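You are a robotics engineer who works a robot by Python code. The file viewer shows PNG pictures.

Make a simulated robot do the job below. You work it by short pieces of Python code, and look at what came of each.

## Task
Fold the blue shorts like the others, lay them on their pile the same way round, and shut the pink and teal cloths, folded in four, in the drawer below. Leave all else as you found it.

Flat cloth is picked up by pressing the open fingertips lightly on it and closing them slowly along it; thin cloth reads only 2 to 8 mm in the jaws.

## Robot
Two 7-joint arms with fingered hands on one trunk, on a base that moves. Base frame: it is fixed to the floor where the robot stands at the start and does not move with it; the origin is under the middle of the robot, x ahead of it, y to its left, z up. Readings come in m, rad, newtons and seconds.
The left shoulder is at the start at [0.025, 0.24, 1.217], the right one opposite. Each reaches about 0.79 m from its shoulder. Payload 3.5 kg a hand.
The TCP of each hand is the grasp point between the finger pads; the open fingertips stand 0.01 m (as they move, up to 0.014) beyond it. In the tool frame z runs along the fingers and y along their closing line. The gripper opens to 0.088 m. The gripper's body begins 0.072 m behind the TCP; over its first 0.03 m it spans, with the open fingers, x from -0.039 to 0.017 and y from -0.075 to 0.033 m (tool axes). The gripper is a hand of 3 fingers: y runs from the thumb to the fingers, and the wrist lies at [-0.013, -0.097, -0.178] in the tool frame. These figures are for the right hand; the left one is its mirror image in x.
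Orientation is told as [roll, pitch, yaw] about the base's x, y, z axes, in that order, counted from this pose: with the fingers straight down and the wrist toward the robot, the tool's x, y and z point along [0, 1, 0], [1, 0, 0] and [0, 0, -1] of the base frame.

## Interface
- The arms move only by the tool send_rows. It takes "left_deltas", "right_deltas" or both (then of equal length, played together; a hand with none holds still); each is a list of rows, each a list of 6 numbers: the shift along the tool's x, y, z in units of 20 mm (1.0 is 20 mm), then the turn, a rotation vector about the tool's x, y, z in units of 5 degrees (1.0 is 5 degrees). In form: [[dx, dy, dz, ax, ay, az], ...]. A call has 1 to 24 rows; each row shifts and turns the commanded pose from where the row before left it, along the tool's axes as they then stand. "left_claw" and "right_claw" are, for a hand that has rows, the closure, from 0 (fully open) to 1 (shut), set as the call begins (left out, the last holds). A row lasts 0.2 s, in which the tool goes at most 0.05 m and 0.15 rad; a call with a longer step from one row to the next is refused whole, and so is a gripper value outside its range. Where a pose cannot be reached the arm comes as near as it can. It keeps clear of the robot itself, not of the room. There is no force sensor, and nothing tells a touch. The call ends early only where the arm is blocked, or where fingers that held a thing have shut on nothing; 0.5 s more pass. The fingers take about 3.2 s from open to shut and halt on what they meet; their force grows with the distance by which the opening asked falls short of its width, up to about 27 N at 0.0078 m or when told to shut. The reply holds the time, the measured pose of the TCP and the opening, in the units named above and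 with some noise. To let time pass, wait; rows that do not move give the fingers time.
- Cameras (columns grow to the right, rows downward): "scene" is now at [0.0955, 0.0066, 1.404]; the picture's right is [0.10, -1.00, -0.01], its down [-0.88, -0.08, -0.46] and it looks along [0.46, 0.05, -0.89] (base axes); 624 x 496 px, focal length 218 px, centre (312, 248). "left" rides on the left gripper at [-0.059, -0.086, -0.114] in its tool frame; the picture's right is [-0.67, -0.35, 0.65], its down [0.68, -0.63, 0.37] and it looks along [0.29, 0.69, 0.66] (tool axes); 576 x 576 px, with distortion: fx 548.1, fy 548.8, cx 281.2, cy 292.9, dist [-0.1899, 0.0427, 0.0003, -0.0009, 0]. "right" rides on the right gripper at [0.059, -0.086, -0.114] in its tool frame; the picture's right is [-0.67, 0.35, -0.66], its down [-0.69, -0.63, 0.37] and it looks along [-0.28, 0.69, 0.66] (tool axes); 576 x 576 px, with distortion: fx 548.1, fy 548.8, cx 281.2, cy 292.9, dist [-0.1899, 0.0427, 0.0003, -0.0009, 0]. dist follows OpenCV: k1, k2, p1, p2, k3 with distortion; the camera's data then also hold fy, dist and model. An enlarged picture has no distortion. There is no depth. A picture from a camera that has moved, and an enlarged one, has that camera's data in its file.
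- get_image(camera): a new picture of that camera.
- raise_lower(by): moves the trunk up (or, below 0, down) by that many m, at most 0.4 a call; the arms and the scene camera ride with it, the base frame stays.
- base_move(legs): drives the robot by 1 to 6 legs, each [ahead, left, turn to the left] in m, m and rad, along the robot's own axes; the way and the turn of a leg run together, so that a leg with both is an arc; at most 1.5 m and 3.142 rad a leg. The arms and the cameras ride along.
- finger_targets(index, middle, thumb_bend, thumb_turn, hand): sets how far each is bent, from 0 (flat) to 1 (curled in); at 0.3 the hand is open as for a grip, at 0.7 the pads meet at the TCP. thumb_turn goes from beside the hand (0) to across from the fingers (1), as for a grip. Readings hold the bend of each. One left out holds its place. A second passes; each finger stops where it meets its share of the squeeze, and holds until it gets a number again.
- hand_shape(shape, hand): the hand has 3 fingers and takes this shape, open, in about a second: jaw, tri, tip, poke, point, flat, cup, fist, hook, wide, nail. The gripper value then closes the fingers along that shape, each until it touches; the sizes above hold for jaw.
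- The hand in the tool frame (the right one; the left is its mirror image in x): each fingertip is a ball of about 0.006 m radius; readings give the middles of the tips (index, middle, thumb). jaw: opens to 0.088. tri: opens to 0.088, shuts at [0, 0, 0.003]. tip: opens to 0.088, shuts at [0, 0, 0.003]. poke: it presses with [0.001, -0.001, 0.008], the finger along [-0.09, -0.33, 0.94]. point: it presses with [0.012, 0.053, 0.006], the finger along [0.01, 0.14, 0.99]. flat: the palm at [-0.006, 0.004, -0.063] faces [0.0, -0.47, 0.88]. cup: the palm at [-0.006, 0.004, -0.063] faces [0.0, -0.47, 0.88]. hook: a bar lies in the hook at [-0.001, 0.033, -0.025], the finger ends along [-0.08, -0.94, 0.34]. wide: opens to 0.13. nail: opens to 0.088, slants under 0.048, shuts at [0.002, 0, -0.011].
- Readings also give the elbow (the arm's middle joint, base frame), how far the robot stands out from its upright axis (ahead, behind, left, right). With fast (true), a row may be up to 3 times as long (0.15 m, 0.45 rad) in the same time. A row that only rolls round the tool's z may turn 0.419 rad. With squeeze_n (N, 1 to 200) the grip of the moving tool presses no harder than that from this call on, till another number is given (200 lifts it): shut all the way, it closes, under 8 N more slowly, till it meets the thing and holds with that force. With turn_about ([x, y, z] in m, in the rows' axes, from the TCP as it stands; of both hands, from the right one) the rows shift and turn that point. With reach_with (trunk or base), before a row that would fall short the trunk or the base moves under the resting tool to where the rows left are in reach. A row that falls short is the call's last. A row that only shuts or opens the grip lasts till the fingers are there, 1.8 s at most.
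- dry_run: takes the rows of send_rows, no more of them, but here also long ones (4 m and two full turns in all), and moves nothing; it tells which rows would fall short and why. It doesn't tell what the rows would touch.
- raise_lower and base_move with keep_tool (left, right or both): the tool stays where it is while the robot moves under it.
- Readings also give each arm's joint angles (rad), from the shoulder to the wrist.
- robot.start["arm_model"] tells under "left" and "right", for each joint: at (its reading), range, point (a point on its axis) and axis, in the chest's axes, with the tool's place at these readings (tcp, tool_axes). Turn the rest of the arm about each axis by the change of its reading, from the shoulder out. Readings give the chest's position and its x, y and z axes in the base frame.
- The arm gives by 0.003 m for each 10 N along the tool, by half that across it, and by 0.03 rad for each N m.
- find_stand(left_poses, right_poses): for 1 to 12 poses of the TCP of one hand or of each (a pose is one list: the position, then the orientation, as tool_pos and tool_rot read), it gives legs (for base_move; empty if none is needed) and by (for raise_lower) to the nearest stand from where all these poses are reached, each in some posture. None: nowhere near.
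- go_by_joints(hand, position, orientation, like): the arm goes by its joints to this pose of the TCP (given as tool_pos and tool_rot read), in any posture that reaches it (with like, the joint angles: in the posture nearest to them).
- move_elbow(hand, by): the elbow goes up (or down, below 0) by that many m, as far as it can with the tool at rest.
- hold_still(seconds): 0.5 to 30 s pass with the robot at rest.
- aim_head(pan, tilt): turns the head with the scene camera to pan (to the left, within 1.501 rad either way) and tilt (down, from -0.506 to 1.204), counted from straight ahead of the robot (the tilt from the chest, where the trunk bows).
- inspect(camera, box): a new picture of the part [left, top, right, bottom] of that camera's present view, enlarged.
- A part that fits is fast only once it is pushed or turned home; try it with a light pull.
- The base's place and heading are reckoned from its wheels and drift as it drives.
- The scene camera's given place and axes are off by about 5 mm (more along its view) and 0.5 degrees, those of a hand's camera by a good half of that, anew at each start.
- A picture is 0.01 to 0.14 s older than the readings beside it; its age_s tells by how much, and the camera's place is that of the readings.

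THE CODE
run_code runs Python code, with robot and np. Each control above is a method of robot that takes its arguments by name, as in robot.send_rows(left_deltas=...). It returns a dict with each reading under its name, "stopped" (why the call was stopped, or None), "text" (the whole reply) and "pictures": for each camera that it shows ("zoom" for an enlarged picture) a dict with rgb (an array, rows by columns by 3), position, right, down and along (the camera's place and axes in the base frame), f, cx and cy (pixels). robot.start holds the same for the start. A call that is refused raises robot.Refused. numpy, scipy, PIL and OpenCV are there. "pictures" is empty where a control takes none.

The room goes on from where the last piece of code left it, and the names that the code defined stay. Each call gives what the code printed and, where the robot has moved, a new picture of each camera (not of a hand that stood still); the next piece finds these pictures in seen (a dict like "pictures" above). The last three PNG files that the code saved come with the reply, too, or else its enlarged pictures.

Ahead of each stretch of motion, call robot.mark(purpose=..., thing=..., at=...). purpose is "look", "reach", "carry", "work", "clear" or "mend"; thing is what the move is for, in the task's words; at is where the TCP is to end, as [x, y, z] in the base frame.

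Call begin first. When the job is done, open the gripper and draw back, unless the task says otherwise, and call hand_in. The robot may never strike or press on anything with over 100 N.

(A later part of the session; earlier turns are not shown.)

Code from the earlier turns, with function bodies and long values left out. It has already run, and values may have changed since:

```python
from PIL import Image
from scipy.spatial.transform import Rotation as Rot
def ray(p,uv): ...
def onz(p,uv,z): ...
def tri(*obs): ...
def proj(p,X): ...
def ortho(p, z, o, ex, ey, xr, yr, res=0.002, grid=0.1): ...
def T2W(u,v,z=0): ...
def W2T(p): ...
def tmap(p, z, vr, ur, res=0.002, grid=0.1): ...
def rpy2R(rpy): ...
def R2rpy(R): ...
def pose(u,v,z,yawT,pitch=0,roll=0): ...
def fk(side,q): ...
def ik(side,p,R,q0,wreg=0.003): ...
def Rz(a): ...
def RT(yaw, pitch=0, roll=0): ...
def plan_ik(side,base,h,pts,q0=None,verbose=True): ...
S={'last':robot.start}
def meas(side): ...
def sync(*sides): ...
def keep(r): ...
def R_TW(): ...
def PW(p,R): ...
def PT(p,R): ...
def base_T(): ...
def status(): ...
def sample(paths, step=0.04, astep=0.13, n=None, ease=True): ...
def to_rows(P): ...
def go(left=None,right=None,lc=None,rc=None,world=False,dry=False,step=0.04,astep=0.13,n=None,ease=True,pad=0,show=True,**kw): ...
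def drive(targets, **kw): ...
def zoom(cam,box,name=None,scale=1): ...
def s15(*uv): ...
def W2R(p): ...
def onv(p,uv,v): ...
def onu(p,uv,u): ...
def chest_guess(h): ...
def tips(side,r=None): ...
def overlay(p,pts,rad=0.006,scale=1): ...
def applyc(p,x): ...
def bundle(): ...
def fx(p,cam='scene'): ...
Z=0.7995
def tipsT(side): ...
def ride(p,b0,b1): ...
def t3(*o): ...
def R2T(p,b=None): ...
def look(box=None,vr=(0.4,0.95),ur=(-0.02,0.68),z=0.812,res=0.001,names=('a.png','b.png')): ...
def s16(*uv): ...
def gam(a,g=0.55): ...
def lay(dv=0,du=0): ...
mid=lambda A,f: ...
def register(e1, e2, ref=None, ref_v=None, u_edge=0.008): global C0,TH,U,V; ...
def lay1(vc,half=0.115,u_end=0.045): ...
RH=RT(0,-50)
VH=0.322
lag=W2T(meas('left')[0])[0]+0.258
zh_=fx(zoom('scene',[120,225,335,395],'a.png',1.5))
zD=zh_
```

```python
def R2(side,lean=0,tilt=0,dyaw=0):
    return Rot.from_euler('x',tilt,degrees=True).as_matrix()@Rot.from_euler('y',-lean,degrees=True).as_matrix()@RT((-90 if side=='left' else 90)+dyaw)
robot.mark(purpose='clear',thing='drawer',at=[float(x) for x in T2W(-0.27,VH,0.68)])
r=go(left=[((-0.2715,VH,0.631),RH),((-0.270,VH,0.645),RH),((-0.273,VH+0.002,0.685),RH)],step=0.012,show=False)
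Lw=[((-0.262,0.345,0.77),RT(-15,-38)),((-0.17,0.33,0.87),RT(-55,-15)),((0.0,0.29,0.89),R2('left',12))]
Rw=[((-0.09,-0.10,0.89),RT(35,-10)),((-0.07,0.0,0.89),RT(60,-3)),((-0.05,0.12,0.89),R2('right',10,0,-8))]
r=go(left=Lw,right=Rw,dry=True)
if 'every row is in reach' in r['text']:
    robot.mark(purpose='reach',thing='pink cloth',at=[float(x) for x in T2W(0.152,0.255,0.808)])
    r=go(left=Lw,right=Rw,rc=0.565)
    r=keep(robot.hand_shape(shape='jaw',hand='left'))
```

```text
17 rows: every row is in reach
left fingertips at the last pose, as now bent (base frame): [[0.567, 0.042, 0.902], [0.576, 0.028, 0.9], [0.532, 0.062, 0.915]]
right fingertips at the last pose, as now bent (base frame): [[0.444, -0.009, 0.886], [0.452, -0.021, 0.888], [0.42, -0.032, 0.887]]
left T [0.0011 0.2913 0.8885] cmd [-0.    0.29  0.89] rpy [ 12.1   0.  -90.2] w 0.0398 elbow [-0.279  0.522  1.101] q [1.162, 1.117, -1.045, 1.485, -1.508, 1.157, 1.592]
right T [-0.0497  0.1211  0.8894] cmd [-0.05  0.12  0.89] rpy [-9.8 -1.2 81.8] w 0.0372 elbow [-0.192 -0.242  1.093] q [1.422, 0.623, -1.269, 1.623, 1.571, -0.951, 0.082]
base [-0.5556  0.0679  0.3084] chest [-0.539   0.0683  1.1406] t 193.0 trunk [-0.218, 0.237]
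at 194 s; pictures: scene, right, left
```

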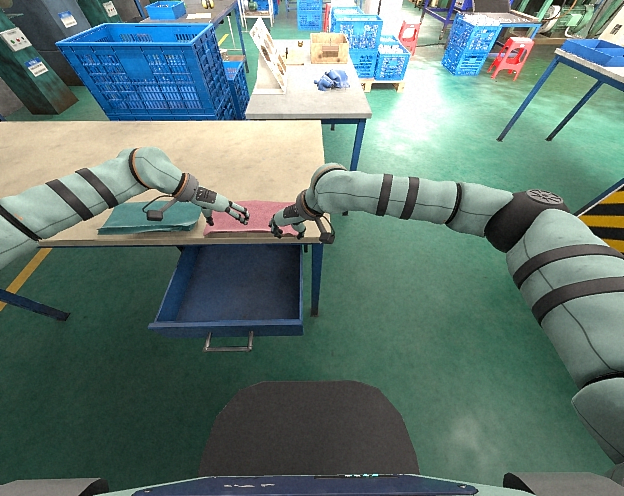

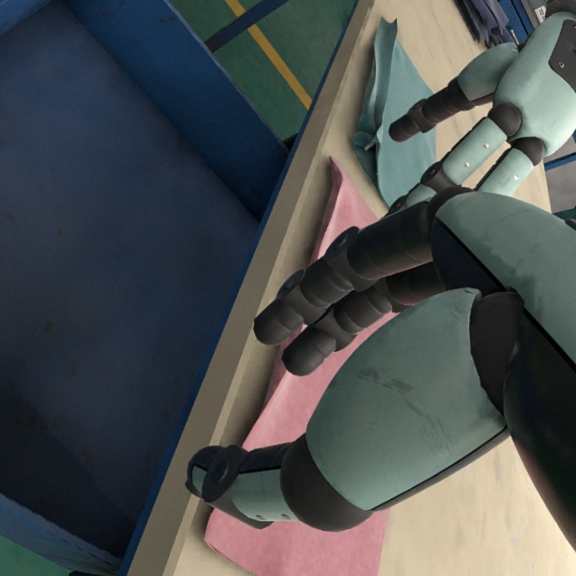

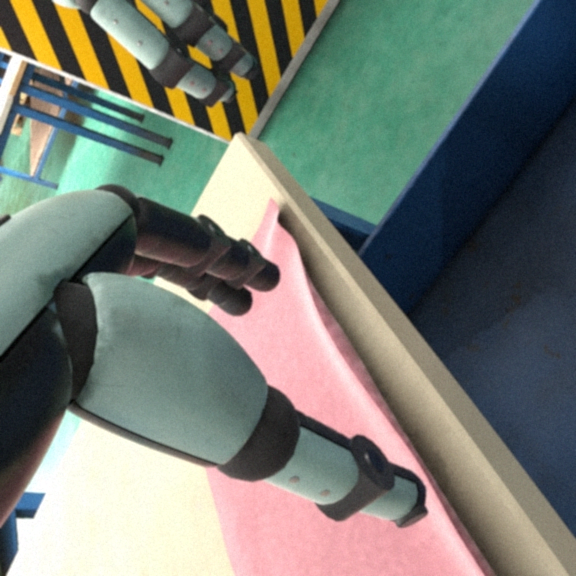

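```python
R16=fx(seen['right'],'right');L16=fx(seen['left'],'left')
print('top',W2T(onz(R16,(165,0),0.71)),W2T(onz(R16,(285,147),0.71)),'floor',onv(R16,(100,48),0.502),onv(R16,(258,219),0.504))
print('top R',W2T(onz(L16,(540,10),0.71)),W2T(onz(L16,(368,245),0.71)),'floor',onv(L16,(576,100),0.099),onv(L16,(412,318),0.10))
r=keep(robot.raise_lower(by=-0.16,keep_tool='both'));sync();status()
def lay2(sgn,far,ufar,unear,lean,zf=0.623,v0=0.299):
    # sgn=+1: drag toward +v, the cloth ends in the right half
    pts=[(-0.175,0.162,10),(-0.150,0.128,14),(-0.090,0.068,20),(-0.045,0.030,24),(-0.026,0.016,25)]
    out={}
    for s_ in ('left','right'):
        u=ufar if s_==far else unear
        out[s_]=[((u,v0+sgn*dv,zf+dz),R2(s_,lean,-sgn*t)) for dv,dz,t in pts]
    return out['left'],out['right']
for lean in (5,10,15):
    Lw=[((0.152,0.256,0.83),R2('left',lean)),((0.152,0.256,0.808),R2('left',lean)),((0.14,0.256,0.965),R2('left',lean)),((-0.05,0.2,0.94),R2('left',lean))]
    Rw=[((0.06,0.255,0.83),R2('right',lean)),((0.06,0.255,0.808),R2('right',lean)),((0.048,0.255,0.965),R2('right',lean)),((-0.142,0.2,0.94),R2('right',lean))]
    L2,R2_=lay2(1,'left',-0.052,-0.144,lean)
    print(lean);r=go(left=Lw,right=Rw,dry=True)
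```

```text
top [-0.1432  0.5016  0.71  ] [0.0368 0.5056 0.71  ] floor [-0.1499  0.502   0.6171] [0.098  0.504  0.6239]
top R [-0.1716  0.1011  0.71  ] [0.0273 0.0988 0.71  ] floor [-0.148  0.099  0.62 ] [0.075  0.1    0.6135]
left T [0.0009 0.2913 0.8902] cmd [0.0009 0.2913 0.8902] rpy [ 12.2   0.  -90.2] w 0.0799 elbow [-0.248  0.557  0.994] q [1.574, 1.487, -0.787, 1.829, -1.473, 1.47, 1.819]
right T [-0.0497  0.1211  0.8904] cmd [-0.0497  0.1211  0.8904] rpy [-9.9 -1.2 81.8] w 0.0372 elbow [-0.12  -0.257  1.016] q [2.009, 0.862, -1.105, 1.93, 1.913, -1.283, 0.466]
base [-0.5556  0.0679  0.3084] chest [-0.4631  0.0687  0.9588] t 199.0 trunk [-0.058, 0.397]
5
23 rows: every row is in reach
left fingertips at the last pose, as now bent (base frame): [[0.452, 0.001, 0.937], [0.461, -0.01, 0.937], [0.53, 0.064, 0.938]]
right fingertips at the last pose, as now bent (base frame): [[0.446, 0.12, 0.936], [0.455, 0.109, 0.936], [0.412, 0.083, 0.937]]
10
23 rows: every row is in reach
left fingertips at the last pose, as now bent (base frame): [[0.452, 0.001, 0.937], [0.462, -0.01, 0.938], [0.53, 0.064, 0.938]]
right fingertips at the last pose, as now bent (base frame): [[0.446, 0.12, 0.936], [0.455, 0.109, 0.937], [0.412, 0.083, 0.938]]
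15
23 rows: every row is in reach
left fingertips at the last pose, as now bent (base frame): [[0.452, 0.0, 0.936], [0.461, -0.01, 0.939], [0.53, 0.064, 0.938]]
right fingertips at the last pose, as now bent (base frame): [[0.446, 0.119, 0.935], [0.455, 0.109, 0.938], [0.412, 0.082, 0.937]]
at 199 s; pictures: scene
```

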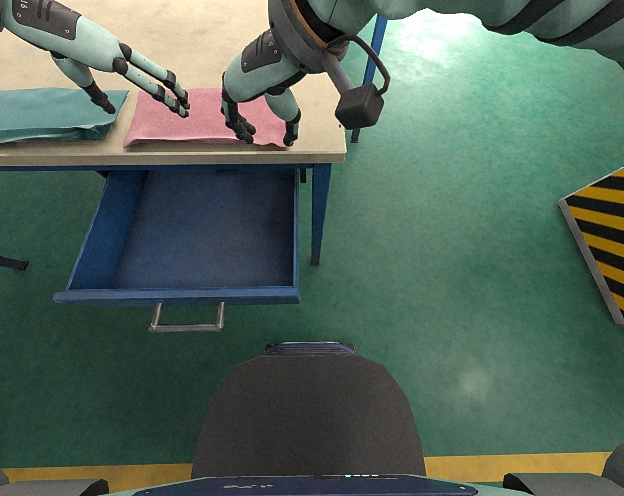

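```python
Z17=look([110,70,350,175],vr=(0.0,0.5),ur=(-0.04,0.25),z=0.803)
for lean in (6,12):
    L2,R2_=lay2(1,'left',-0.055,-0.147,lean,0.621)
    r=go(left=[((-0.05,0.2,0.94),R2('left',lean))]+L2+[((-0.055,0.30,0.66),R2('left',lean,-20))],right=[((-0.142,0.2,0.94),R2('right',lean))]+R2_+[((-0.147,0.30,0.66),R2('right',lean,-20))],dry=True)
q=plan_ik('left',base_T(),-0.258,L2,np.array(S['last']['left_joint angles']))
q=plan_ik('right',base_T(),-0.258,R2_,np.array(S['last']['right_joint angles']))
```

```text
20 rows: every row is in reach
left fingertips at the last pose, as now bent (base frame): [[0.524, 0.073, 0.674], [0.533, 0.062, 0.674], [0.597, 0.132, 0.641]]
right fingertips at the last pose, as now bent (base frame): [[0.515, 0.189, 0.648], [0.524, 0.179, 0.648], [0.483, 0.154, 0.666]]
20 rows: every row is in reach
left fingertips at the last pose, as now bent (base frame): [[0.524, 0.073, 0.673], [0.534, 0.063, 0.675], [0.597, 0.133, 0.641]]
right fingertips at the last pose, as now bent (base frame): [[0.515, 0.188, 0.647], [0.525, 0.179, 0.649], [0.484, 0.154, 0.666]]
left [-0.055  0.124  0.783] err 0.0001 q [ 1.33  1.1  -0.82  2.13 -1.9   1.07  2.46] sh [-0.41  0.3   0.95] elb [-0.19  0.51  0.89] wr [-0.08  0.25  0.94]
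left [-0.055  0.149  0.749] err 0.0000 q [ 1.15  1.16 -0.77  2.12 -1.8   0.93  2.32] sh [-0.41  0.31  0.95] elb [-0.23  0.53  0.87] wr [-0.08  0.29  0.9 ]
left [-0.055  0.209  0.689] err 0.0001 q [ 0.81  1.19 -0.6   2.01 -1.51  0.86  1.85] sh [-0.42  0.31  0.95] elb [-0.29  0.56  0.84] wr [-0.08  0.36  0.82]
left [-0.055  0.254  0.651] err 0.0001 q [ 0.62  1.15 -0.48  1.86 -1.33  0.94  1.47] sh [-0.42  0.31  0.94] elb [-0.32  0.56  0.81] wr [-0.08  0.41  0.77]
left [-0.055  0.273  0.637] err 0.0000 q [ 0.57  1.14 -0.45  1.8  -1.28  1.    1.34] sh [-0.42  0.31  0.94] elb [-0.33  0.56  0.81] wr [-0.08  0.44  0.76]
right [-0.147  0.124  0.783] err 0.0000 q [ 1.93  0.71 -1.3   2.18  1.67 -1.35  0.7 ] sh [-0.4  -0.16  0.96] elb [-0.11 -0.22  0.98] wr [-0.17  0.06  0.97]
right [-0.147  0.149  0.749] err 0.0000 q [ 1.92  0.57 -1.37  2.07  1.63 -1.38  0.72] sh [-0.4  -0.16  0.96] elb [-0.1  -0.18  0.97] wr [-0.17  0.1   0.94]
right [-0.147  0.209  0.689] err 0.0000 q [ 1.9   0.28 -1.47  1.75  1.59 -1.4   0.69] sh [-0.4  -0.16  0.96] elb [-0.11 -0.1   0.94] wr [-0.17  0.18  0.89]
right [-0.147  0.254  0.651] err 0.0000 q [ 1.88  0.06 -1.5   1.46  1.61 -1.41  0.6 ] sh [-0.4  -0.16  0.96] elb [-0.13 -0.04  0.91] wr [-0.17  0.24  0.85]
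right [-0.147  0.273  0.637] err 0.0000 q [ 1.87 -0.03 -1.51  1.32  1.61 -1.4   0.55] sh [-0.4  -0.16  0.96] elb [-0.15 -0.02  0.9 ] wr [-0.17  0.26  0.84]
at 202 s; pictures: scene, b.png, a.png
```

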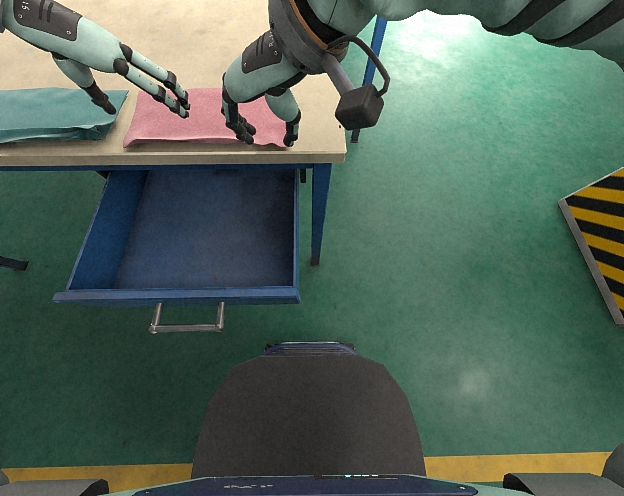

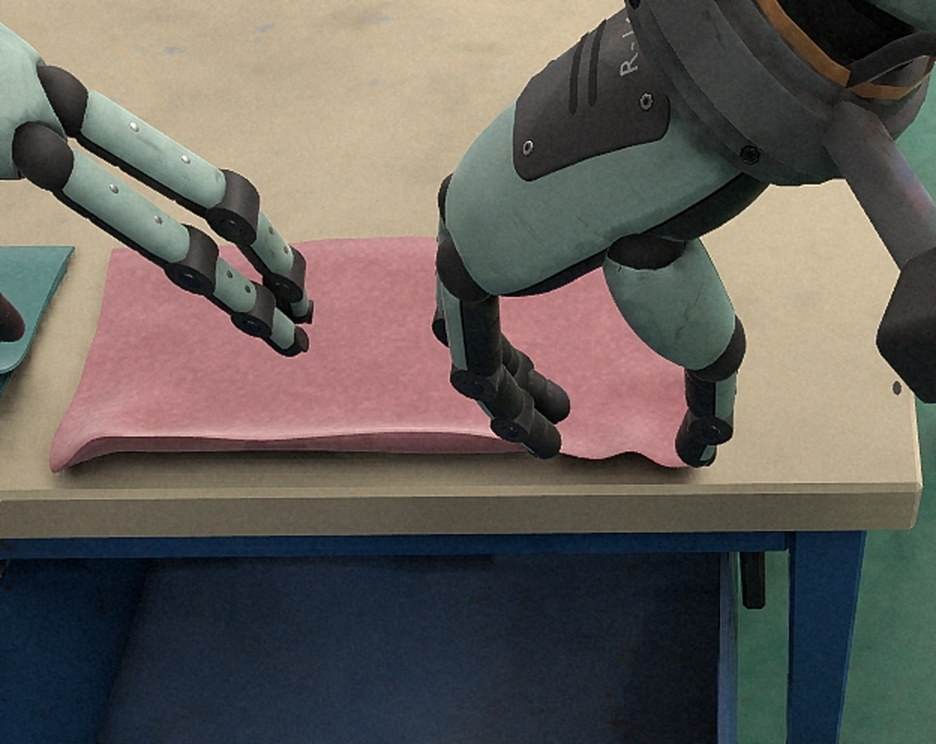

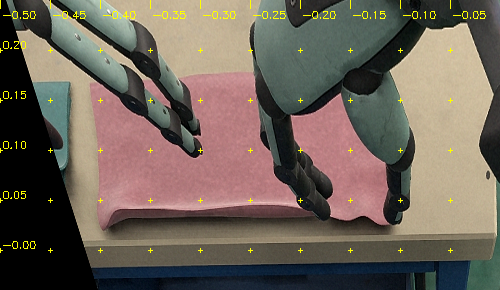

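```python
LN=6
robot.mark(purpose='reach',thing='pink cloth',at=[float(x) for x in T2W(0.151,0.255,0.808)])
r=go(left=[((0.12,0.268,0.875),R2('left',8)),((0.151,0.2555,0.835),R2('left',LN))],right=[((0.03,0.22,0.875),R2('right',7)),((0.057,0.2545,0.835),R2('right',LN))],lc=0.565,rc=0.565,step=0.025,show=False)
r=go(left=[((0.151,0.2555,0.808),R2('left',LN))],right=[((0.057,0.2545,0.808),R2('right',LN))],step=0.008)
print(tipsT('left'),tipsT('right'))
Z17=look([110,50,350,175],vr=(0.0,0.5),ur=(-0.04,0.25),z=0.803)
```

```text
left T [0.1502 0.2551 0.8113] cmd [0.151  0.2555 0.808 ] rpy [  6.   -0.2 -89.9] w 0.0385 elbow [-0.133  0.433  0.958] q [1.768, 0.922, -1.035, 0.939, -1.62, 1.641, 1.414]
right T [0.0559 0.255  0.8108] cmd [0.057  0.2545 0.808 ] rpy [-6.2 -0.2 90.4] w 0.0374 elbow [-0.112 -0.08   0.955] q [1.97, 0.232, -1.079, 0.915, 1.998, -1.297, -0.208]
base [-0.5556  0.0679  0.3084] chest [-0.4643  0.0685  0.9594] t 205.7 trunk [-0.058, 0.397]
[[0.1447 0.2304 0.8073]
 [0.1603 0.2293 0.8093]
 [0.1508 0.2809 0.8086]] [[0.0507 0.2801 0.8075]
 [0.0648 0.2805 0.8073]
 [0.0562 0.2287 0.8083]]
at 206 s; pictures: scene, right, left, b.png, a.png
```

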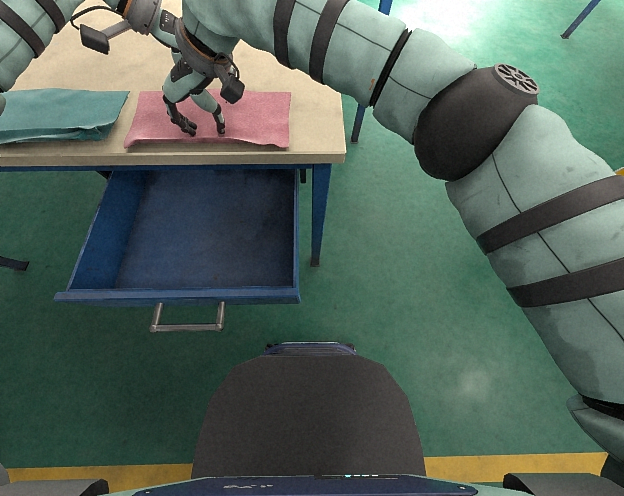

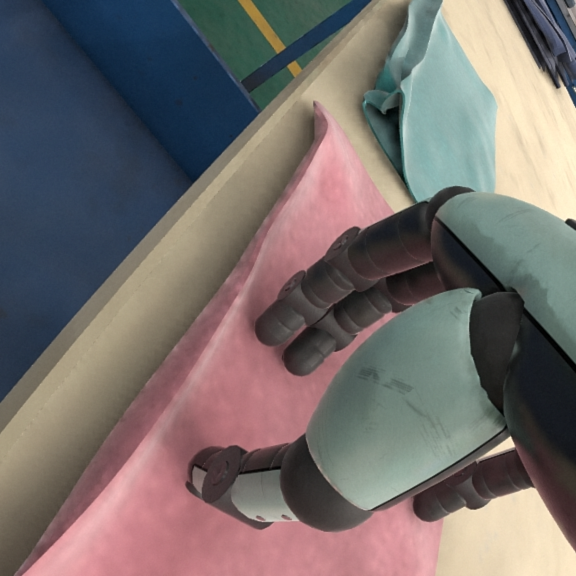

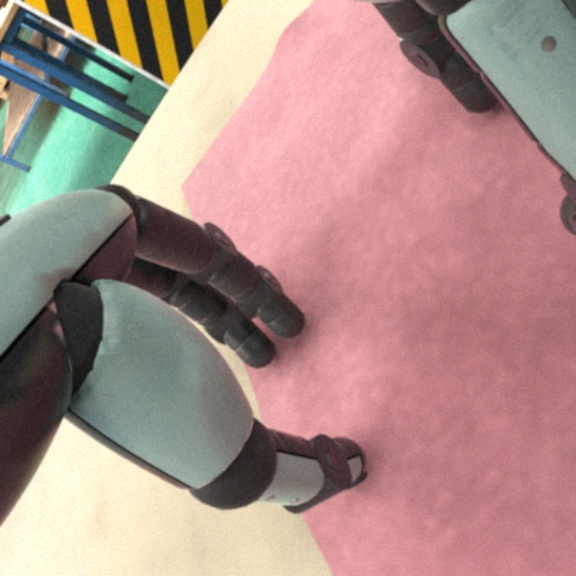

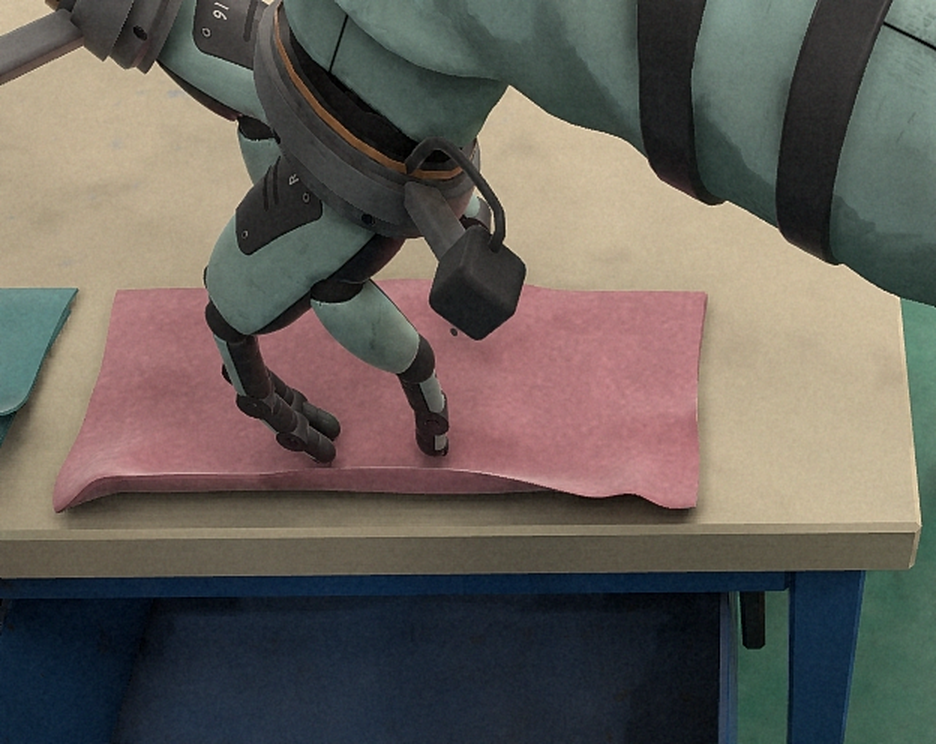

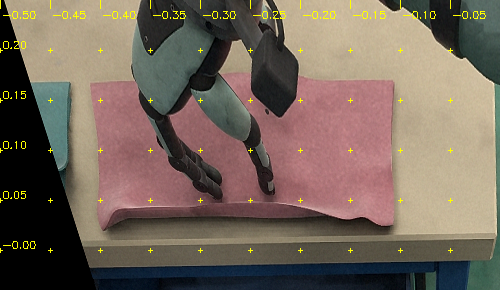

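```python
robot.mark(purpose='work',thing='pink cloth',at=[float(x) for x in T2W(0.14,0.245,0.97)])
r=go(left=[((0.151,0.2445,0.808),R2('left',LN))],right=[((0.057,0.2475,0.808),R2('right',LN))],n=6,ease=False,pad=3,lc=1.0,rc=1.0)
print(tipsT('left'),tipsT('right'))
Z17=look([110,50,350,175],vr=(0.0,0.5),ur=(-0.04,0.25),z=0.803)
```

```text
left T [0.1495 0.2441 0.812 ] cmd [0.151  0.2445 0.808 ] rpy [  6.   -0.  -89.9] w 0.0 elbow [-0.131  0.429  0.958] q [1.775, 0.908, -1.035, 0.949, -1.627, 1.628, 1.442]
right T [0.0564 0.2466 0.8116] cmd [0.057  0.2475 0.808 ] rpy [-6.4  0.  90.3] w 0.0 elbow [-0.11  -0.089  0.954] q [1.962, 0.26, -1.08, 0.949, 1.997, -1.302, -0.195]
base [-0.5555  0.0678  0.3084] chest [-0.4648  0.0679  0.9591] t 208.0 trunk [-0.058, 0.397]
[[0.1446 0.2413 0.8075]
 [0.1601 0.2431 0.8094]
 [0.1503 0.2538 0.8091]] [[0.0513 0.2535 0.808 ]
 [0.0667 0.2482 0.807 ]
 [0.0565 0.2397 0.8088]]
at 208 s; pictures: scene, right, left, b.png, a.png
```

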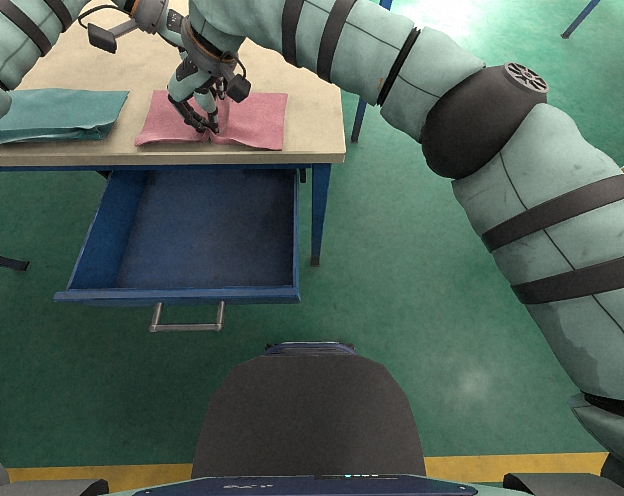

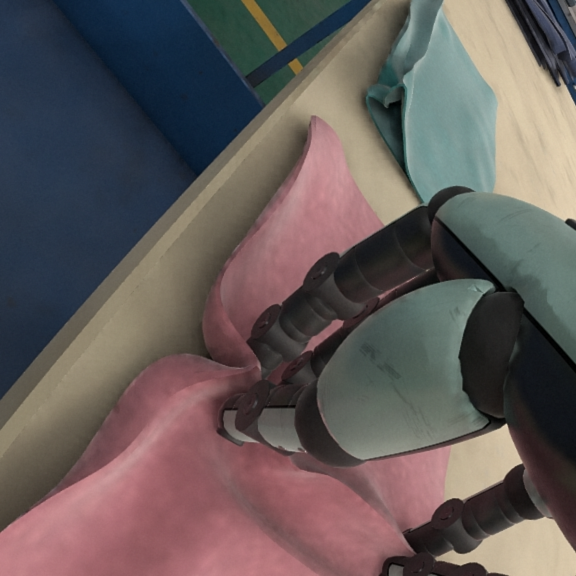

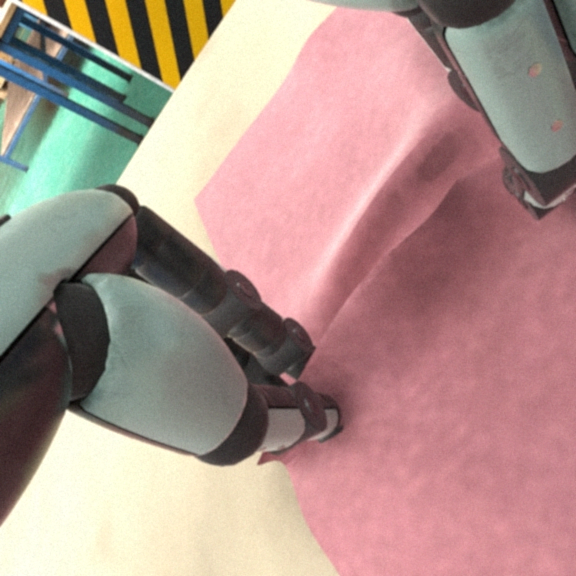

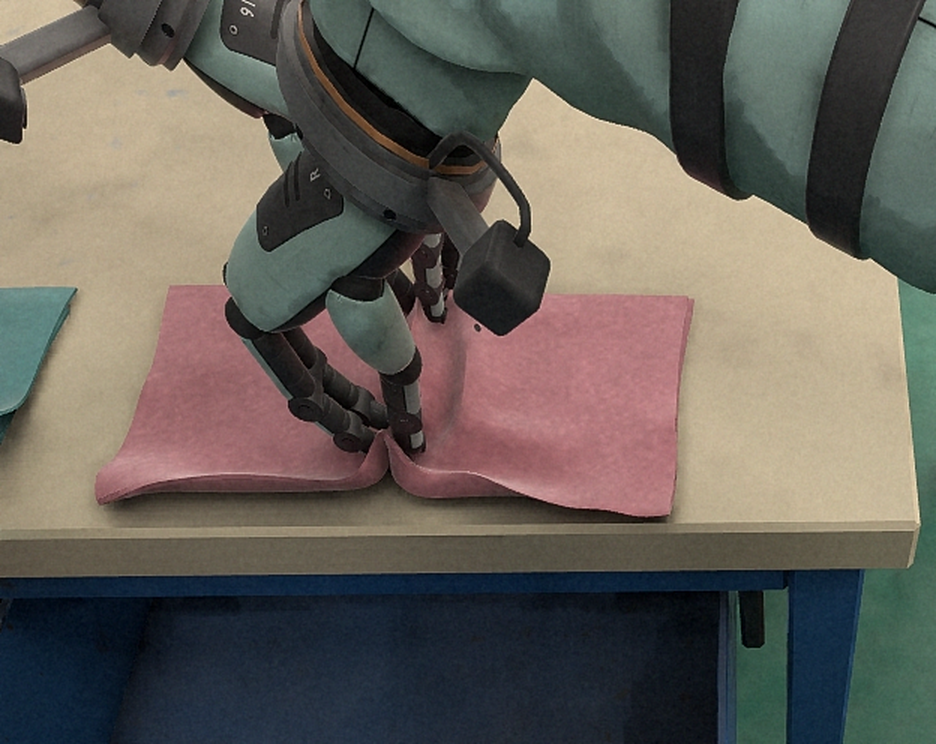

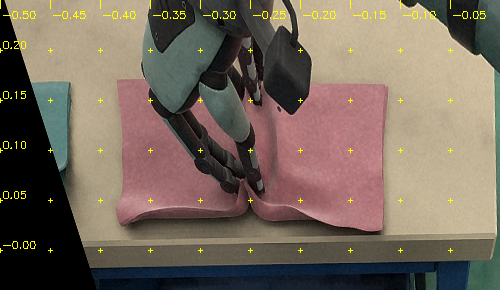

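```python
r=go(left=[((0.150,0.2445,0.88),R2('left',LN)),((0.135,0.2435,0.965),R2('left',LN)),((0.04,0.215,0.975),R2('left',8,-3)),((-0.05,0.165,0.93),R2('left',10,-6))],right=[((0.056,0.2475,0.88),R2('right',LN)),((0.041,0.2465,0.965),R2('right',LN)),((-0.054,0.218,0.975),R2('right',8,-3)),((-0.144,0.168,0.93),R2('right',10,-6))],step=0.02)
z18=fx(zoom('scene',[150,40,370,260],'b.png',1.5))
```

```text
left T [-0.0503  0.1649  0.9303] cmd [-0.05   0.165  0.93 ] rpy [  9.9  -6.  -89.8] w 0.0 elbow [-0.195  0.516  0.992] q [1.731, 1.278, -0.752, 2.019, -1.566, 1.384, 2.335]
right T [-0.1442  0.1668  0.9296] cmd [-0.144  0.168  0.93 ] rpy [-9.9  5.9 90.4] w 0.0 elbow [-0.121 -0.192  1.071] q [2.253, 0.695, -1.114, 1.957, 2.11, -1.429, 0.632]
base [-0.5556  0.0679  0.3084] chest [-0.4621  0.0687  0.9569] t 213.1 trunk [-0.058, 0.397]
at 213 s; pictures: scene, right, left, b.png
```

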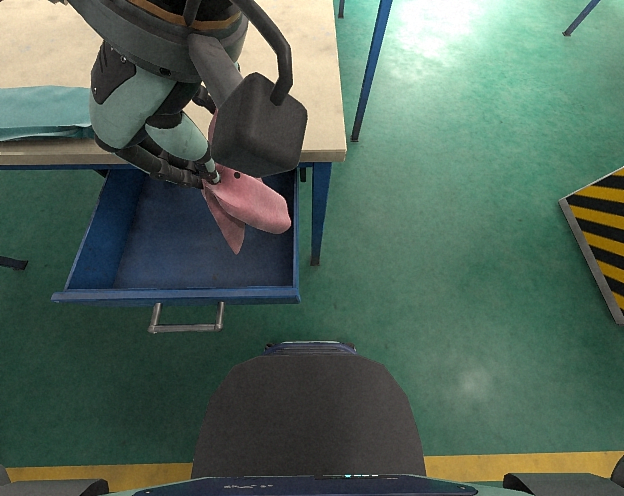

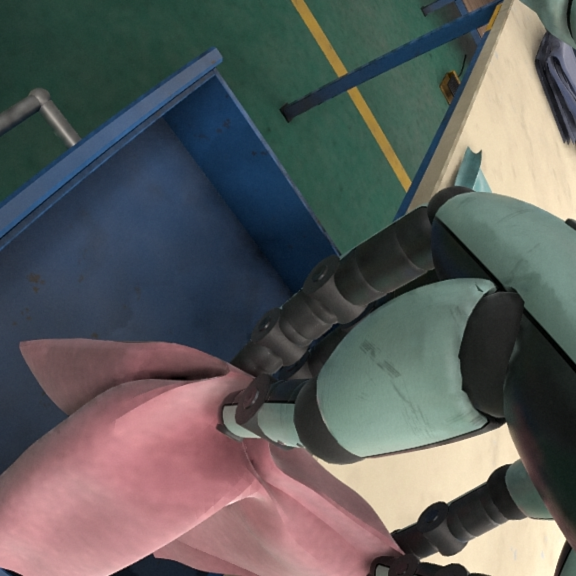

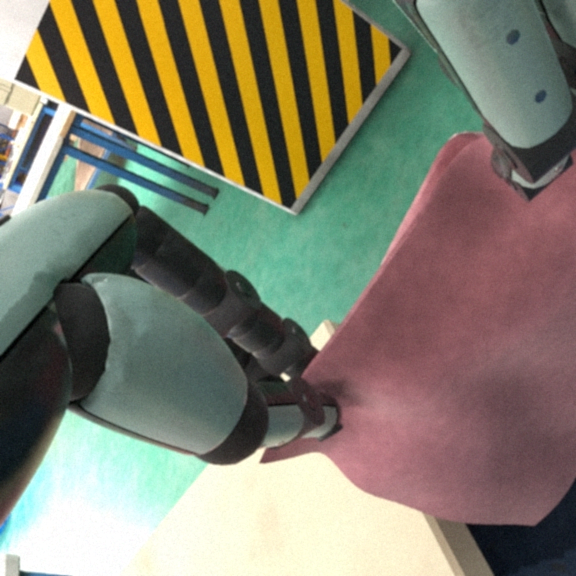

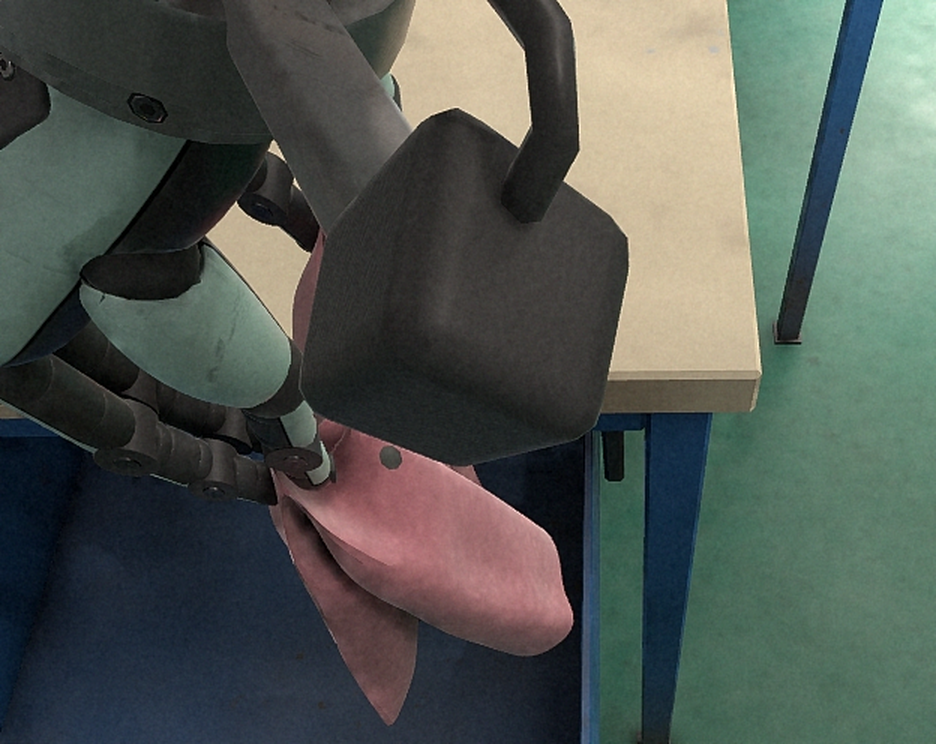

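```python
R18=fx(seen['right'],'right');L18=fx(seen['left'],'left')
print('left half near corner',t3((z18,s15(390,724)),(R18,(20,344))))
for z in (0.80,0.83): print(z,'right half',W2T(onz(z18,s15(565,625),z)),W2T(onz(z18,s15(550,535),z)),'L far corner',W2T(onz(L18,(535,524),z-0.02)),'R far',W2T(onz(R18,(155,557),z-0.02)))
print(t3((z18,s15(571,625)),(L18,(455,134))))
```

```text
left half near corner (array([-0.1771,  0.1744,  0.8005]), array([0.0002, 0.0002]))
0.8 right half [-0.1292  0.1009  0.8   ] [-0.0816  0.1097  0.8   ] L far corner [-0.0234  0.1842  0.78  ] R far [-0.0438  0.1483  0.78  ]
0.83 right half [-0.144   0.0977  0.83  ] [-0.101   0.1056  0.83  ] L far corner [-0.0363  0.194   0.81  ] R far [-0.0642  0.1419  0.81  ]
(array([-0.1439,  0.0866,  0.8672]), array([0.0174, 0.0174]))
at 213 s; pictures: none, as the robot has not moved
```

```python
def path2(pts,far,ufar,unear,lean,sgn,dv=0.0015):
    o={}
    for s_ in ('left','right'):
        o[s_]=[((ufar if s_==far else unear,v+(-dv if s_=='left' else dv),z),R2(s_,lean,-sgn*t)) for v,z,t in pts]
    return o['left'],o['right']
pts=[(0.185,0.86,7),(0.18,0.803,8),(0.142,0.777,10),(0.158,0.746,14),(0.214,0.69,20),(0.26,0.653,24),(0.281,0.638,25)]
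Lw,Rw=path2(pts,'left',-0.052,-0.146,10,1)
r=go(left=Lw,right=Rw,dry=True)
if 'every row is in reach' in r['text']:
    robot.mark(purpose='carry',thing='pink cloth',at=[float(x) for x in T2W(*Lw[-1][0])])
    r=go(left=Lw,right=Rw,step=0.015)
    Z18=look([110,140,320,310],vr=(0.05,0.55),ur=(-0.25,0.1),z=0.628)
```

```text
11 rows: every row is in reach
left fingertips at the last pose, as now bent (base frame): [[0.543, 0.086, 0.634], [0.555, 0.077, 0.636], [0.555, 0.09, 0.631]]
right fingertips at the last pose, as now bent (base frame): [[0.488, 0.163, 0.633], [0.495, 0.151, 0.634], [0.484, 0.153, 0.638]]
left T [-0.0537  0.2786  0.6381] cmd [-0.052   0.2795  0.638 ] rpy [  9.6 -25.2 -89.8] w 0.0 elbow [-0.319  0.573  0.835] q [0.67, 1.248, -0.569, 1.798, -1.103, 0.944, 1.295]
right T [-0.1469  0.2813  0.6382] cmd [-0.146   0.2825  0.638 ] rpy [-9.9 25.  90.1] w 0.0 elbow [-0.145 -0.012  0.909] q [1.936, -0.037, -1.522, 1.293, 1.672, -1.377, 0.546]
base [-0.5556  0.0679  0.3084] chest [-0.463   0.0699  0.9573] t 221.2 trunk [-0.058, 0.397]
at 221 s; pictures: scene, right, left, b.png, a.png
```

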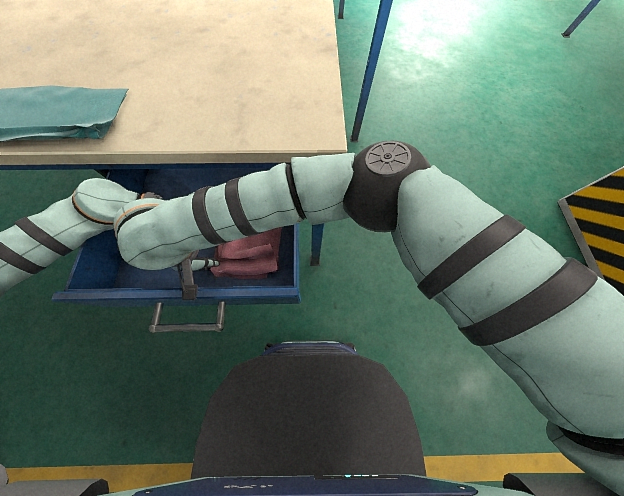

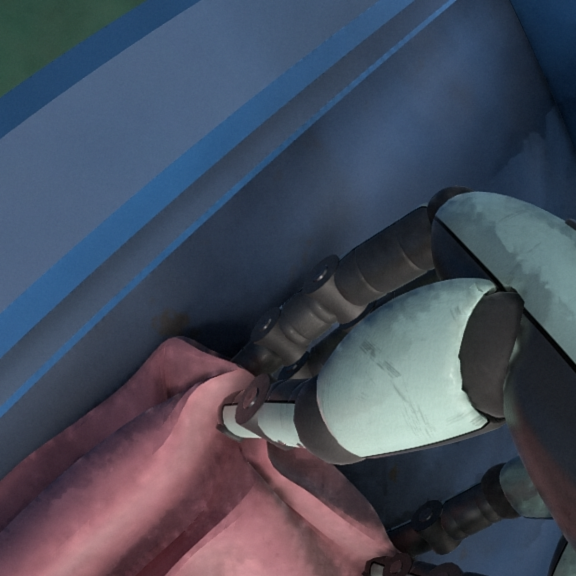

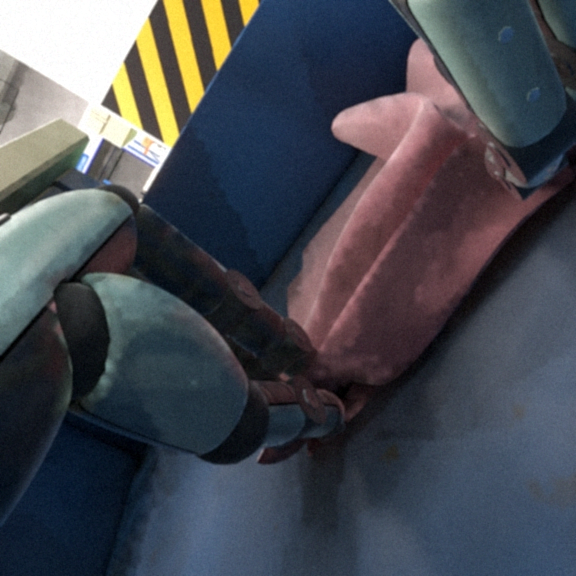

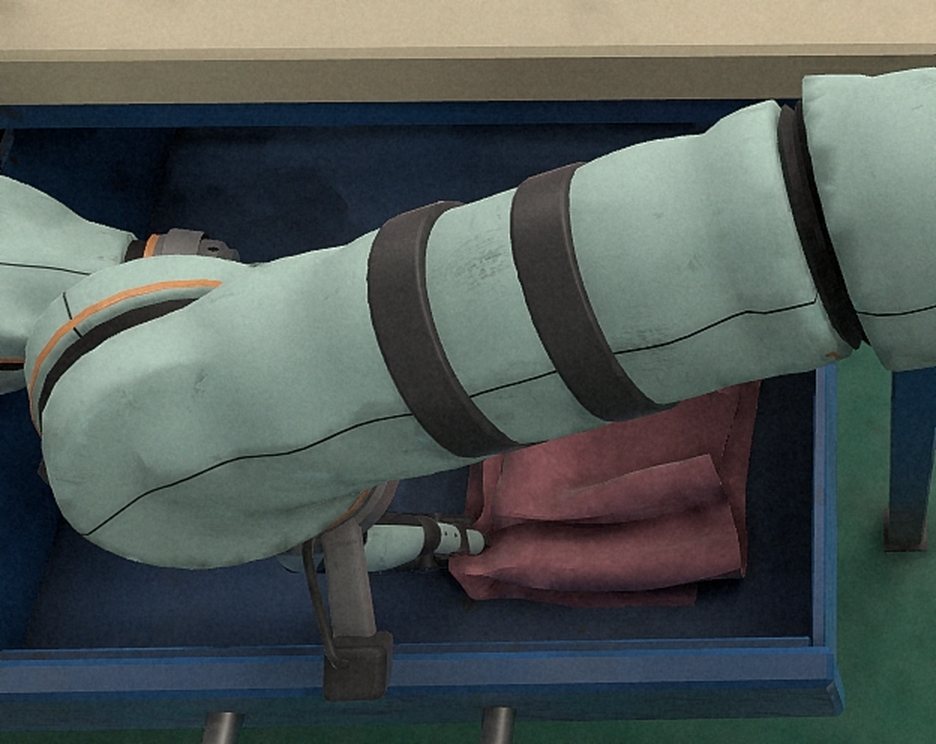

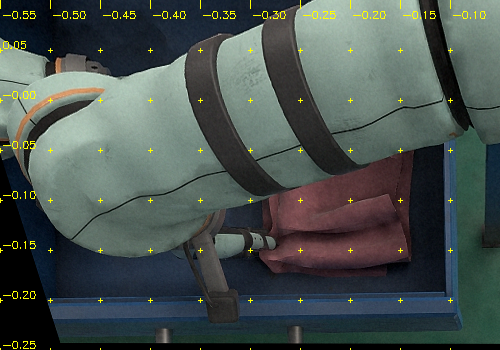

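```python
robot.mark(purpose='clear',thing='pink cloth',at=[float(x) for x in T2W(-0.06,0.38,0.80)])
Lw,Rw=path2([(0.282,0.642,25)],'left',-0.052,-0.146,10,1)
r=go(left=Lw,right=Rw,n=3,pad=2,ease=False,lc=0.75,rc=0.75,show=False)
Lw,Rw=path2([(0.298,0.646,24),(0.308,0.675,20)],'left',-0.052,-0.146,10,1)
Lw+=[((-0.06,0.35,0.80),R2('left',8,-8))];Rw+=[((-0.14,0.20,0.79),R2('right',8,0,-10))]
r=go(left=Lw,right=Rw,step=0.018)
Z18=look([130,140,340,310],vr=(0.05,0.55),ur=(-0.25,0.1),z=0.628)
for n in 'ab':Image.fromarray(gam(np.array(Image.open(n+'.png')),0.7)).save(n+'.png')
```

```text
left T [-0.0607  0.3491  0.7991] cmd [-0.06  0.35  0.8 ] rpy [  7.9  -8.1 -89.6] w 0.0211 elbow [-0.335  0.595  0.984] q [0.848, 1.726, -0.433, 1.96, -1.094, 1.194, 1.541]
right T [-0.1407  0.1986  0.7897] cmd [-0.14  0.2   0.79] rpy [-7.7 -1.4 80.2] w 0.0242 elbow [-0.1   -0.177  0.949] q [1.89, 0.548, -1.22, 2.073, 1.47, -1.332, 0.955]
base [-0.5556  0.0679  0.3084] chest [-0.4624  0.0692  0.9569] t 226.1 trunk [-0.058, 0.397]
at 226 s; pictures: scene, right, left, a.png, b.png
```

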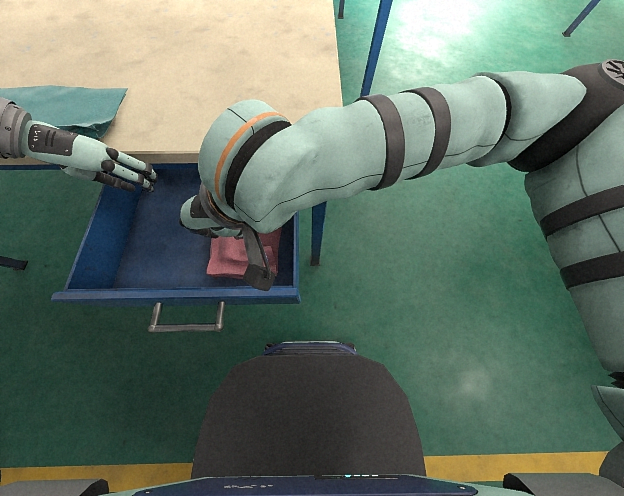

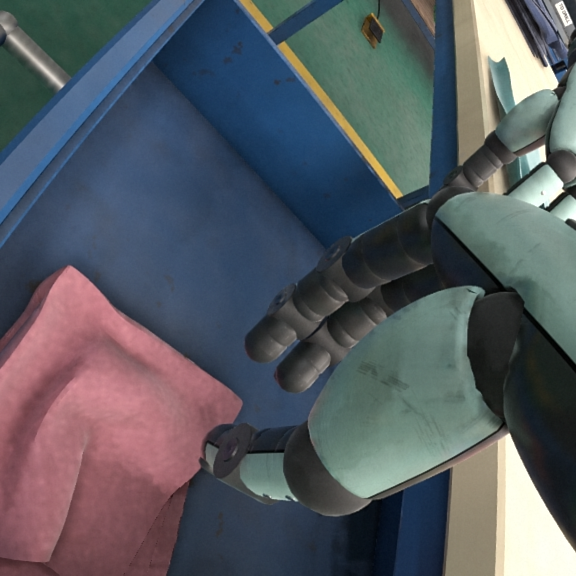

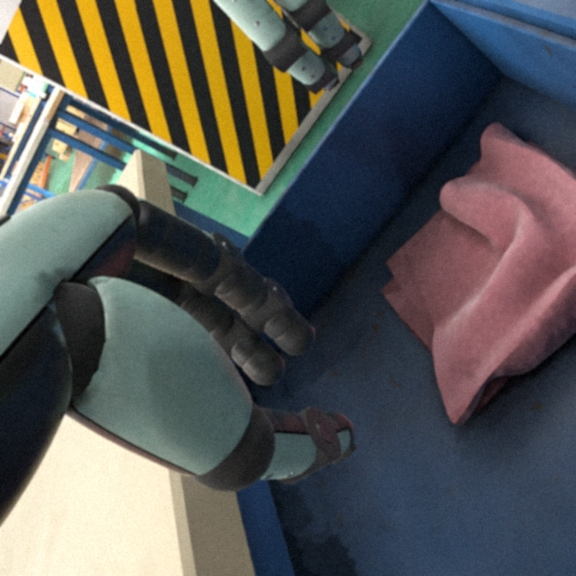

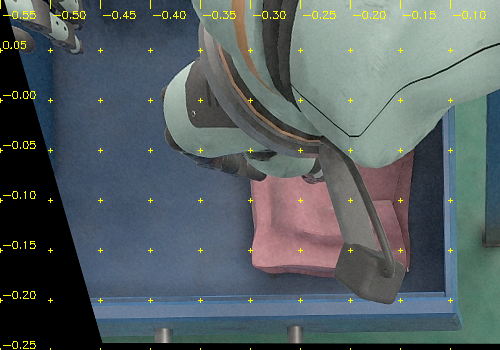

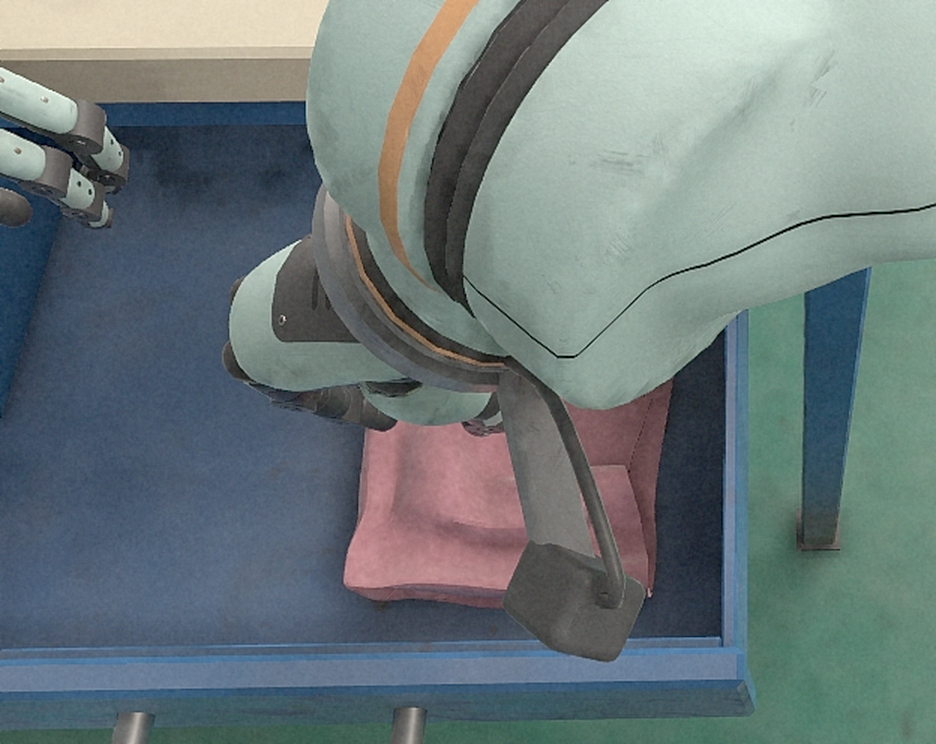

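```python
P19=dict(seen);R19=fx(P19['right'],'right');L19=fx(P19['left'],'left')
Image.fromarray(gam(np.hstack([tmap(p_,0.635,(0.08,0.34),(-0.22,0.04),0.0006,0.05) for p_ in (L19,R19,Z18)]),0.7)).save('a.png')
zl_=zoom('left',[330,100,576,440]);Image.fromarray(gam(zl_['rgb'],0.7)).resize((900,900)).save('b.png')
print('pleat tip',t3((L19,(447,190)),(R19,(50,562))),t3((Z18,s15(625,466)),(R19,(50,562))))
print('fold far',t3((L19,(456,423)),(R19,(243,403))),'fold near',t3((Z18,s15(344,584)),(R19,(69,265))))
```

```text
pleat tip (array([-0.1115,  0.157 ,  0.6458]), array([0.003, 0.003])) (array([-0.1042,  0.1574,  0.6373]), array([0.0001, 0.0001]))
fold far (array([-0.029 ,  0.2909,  0.6437]), array([0.0004, 0.0004])) fold near (array([-0.1699,  0.2878,  0.6473]), array([0.0003, 0.0003]))
at 226 s; pictures: a.png, b.png
```

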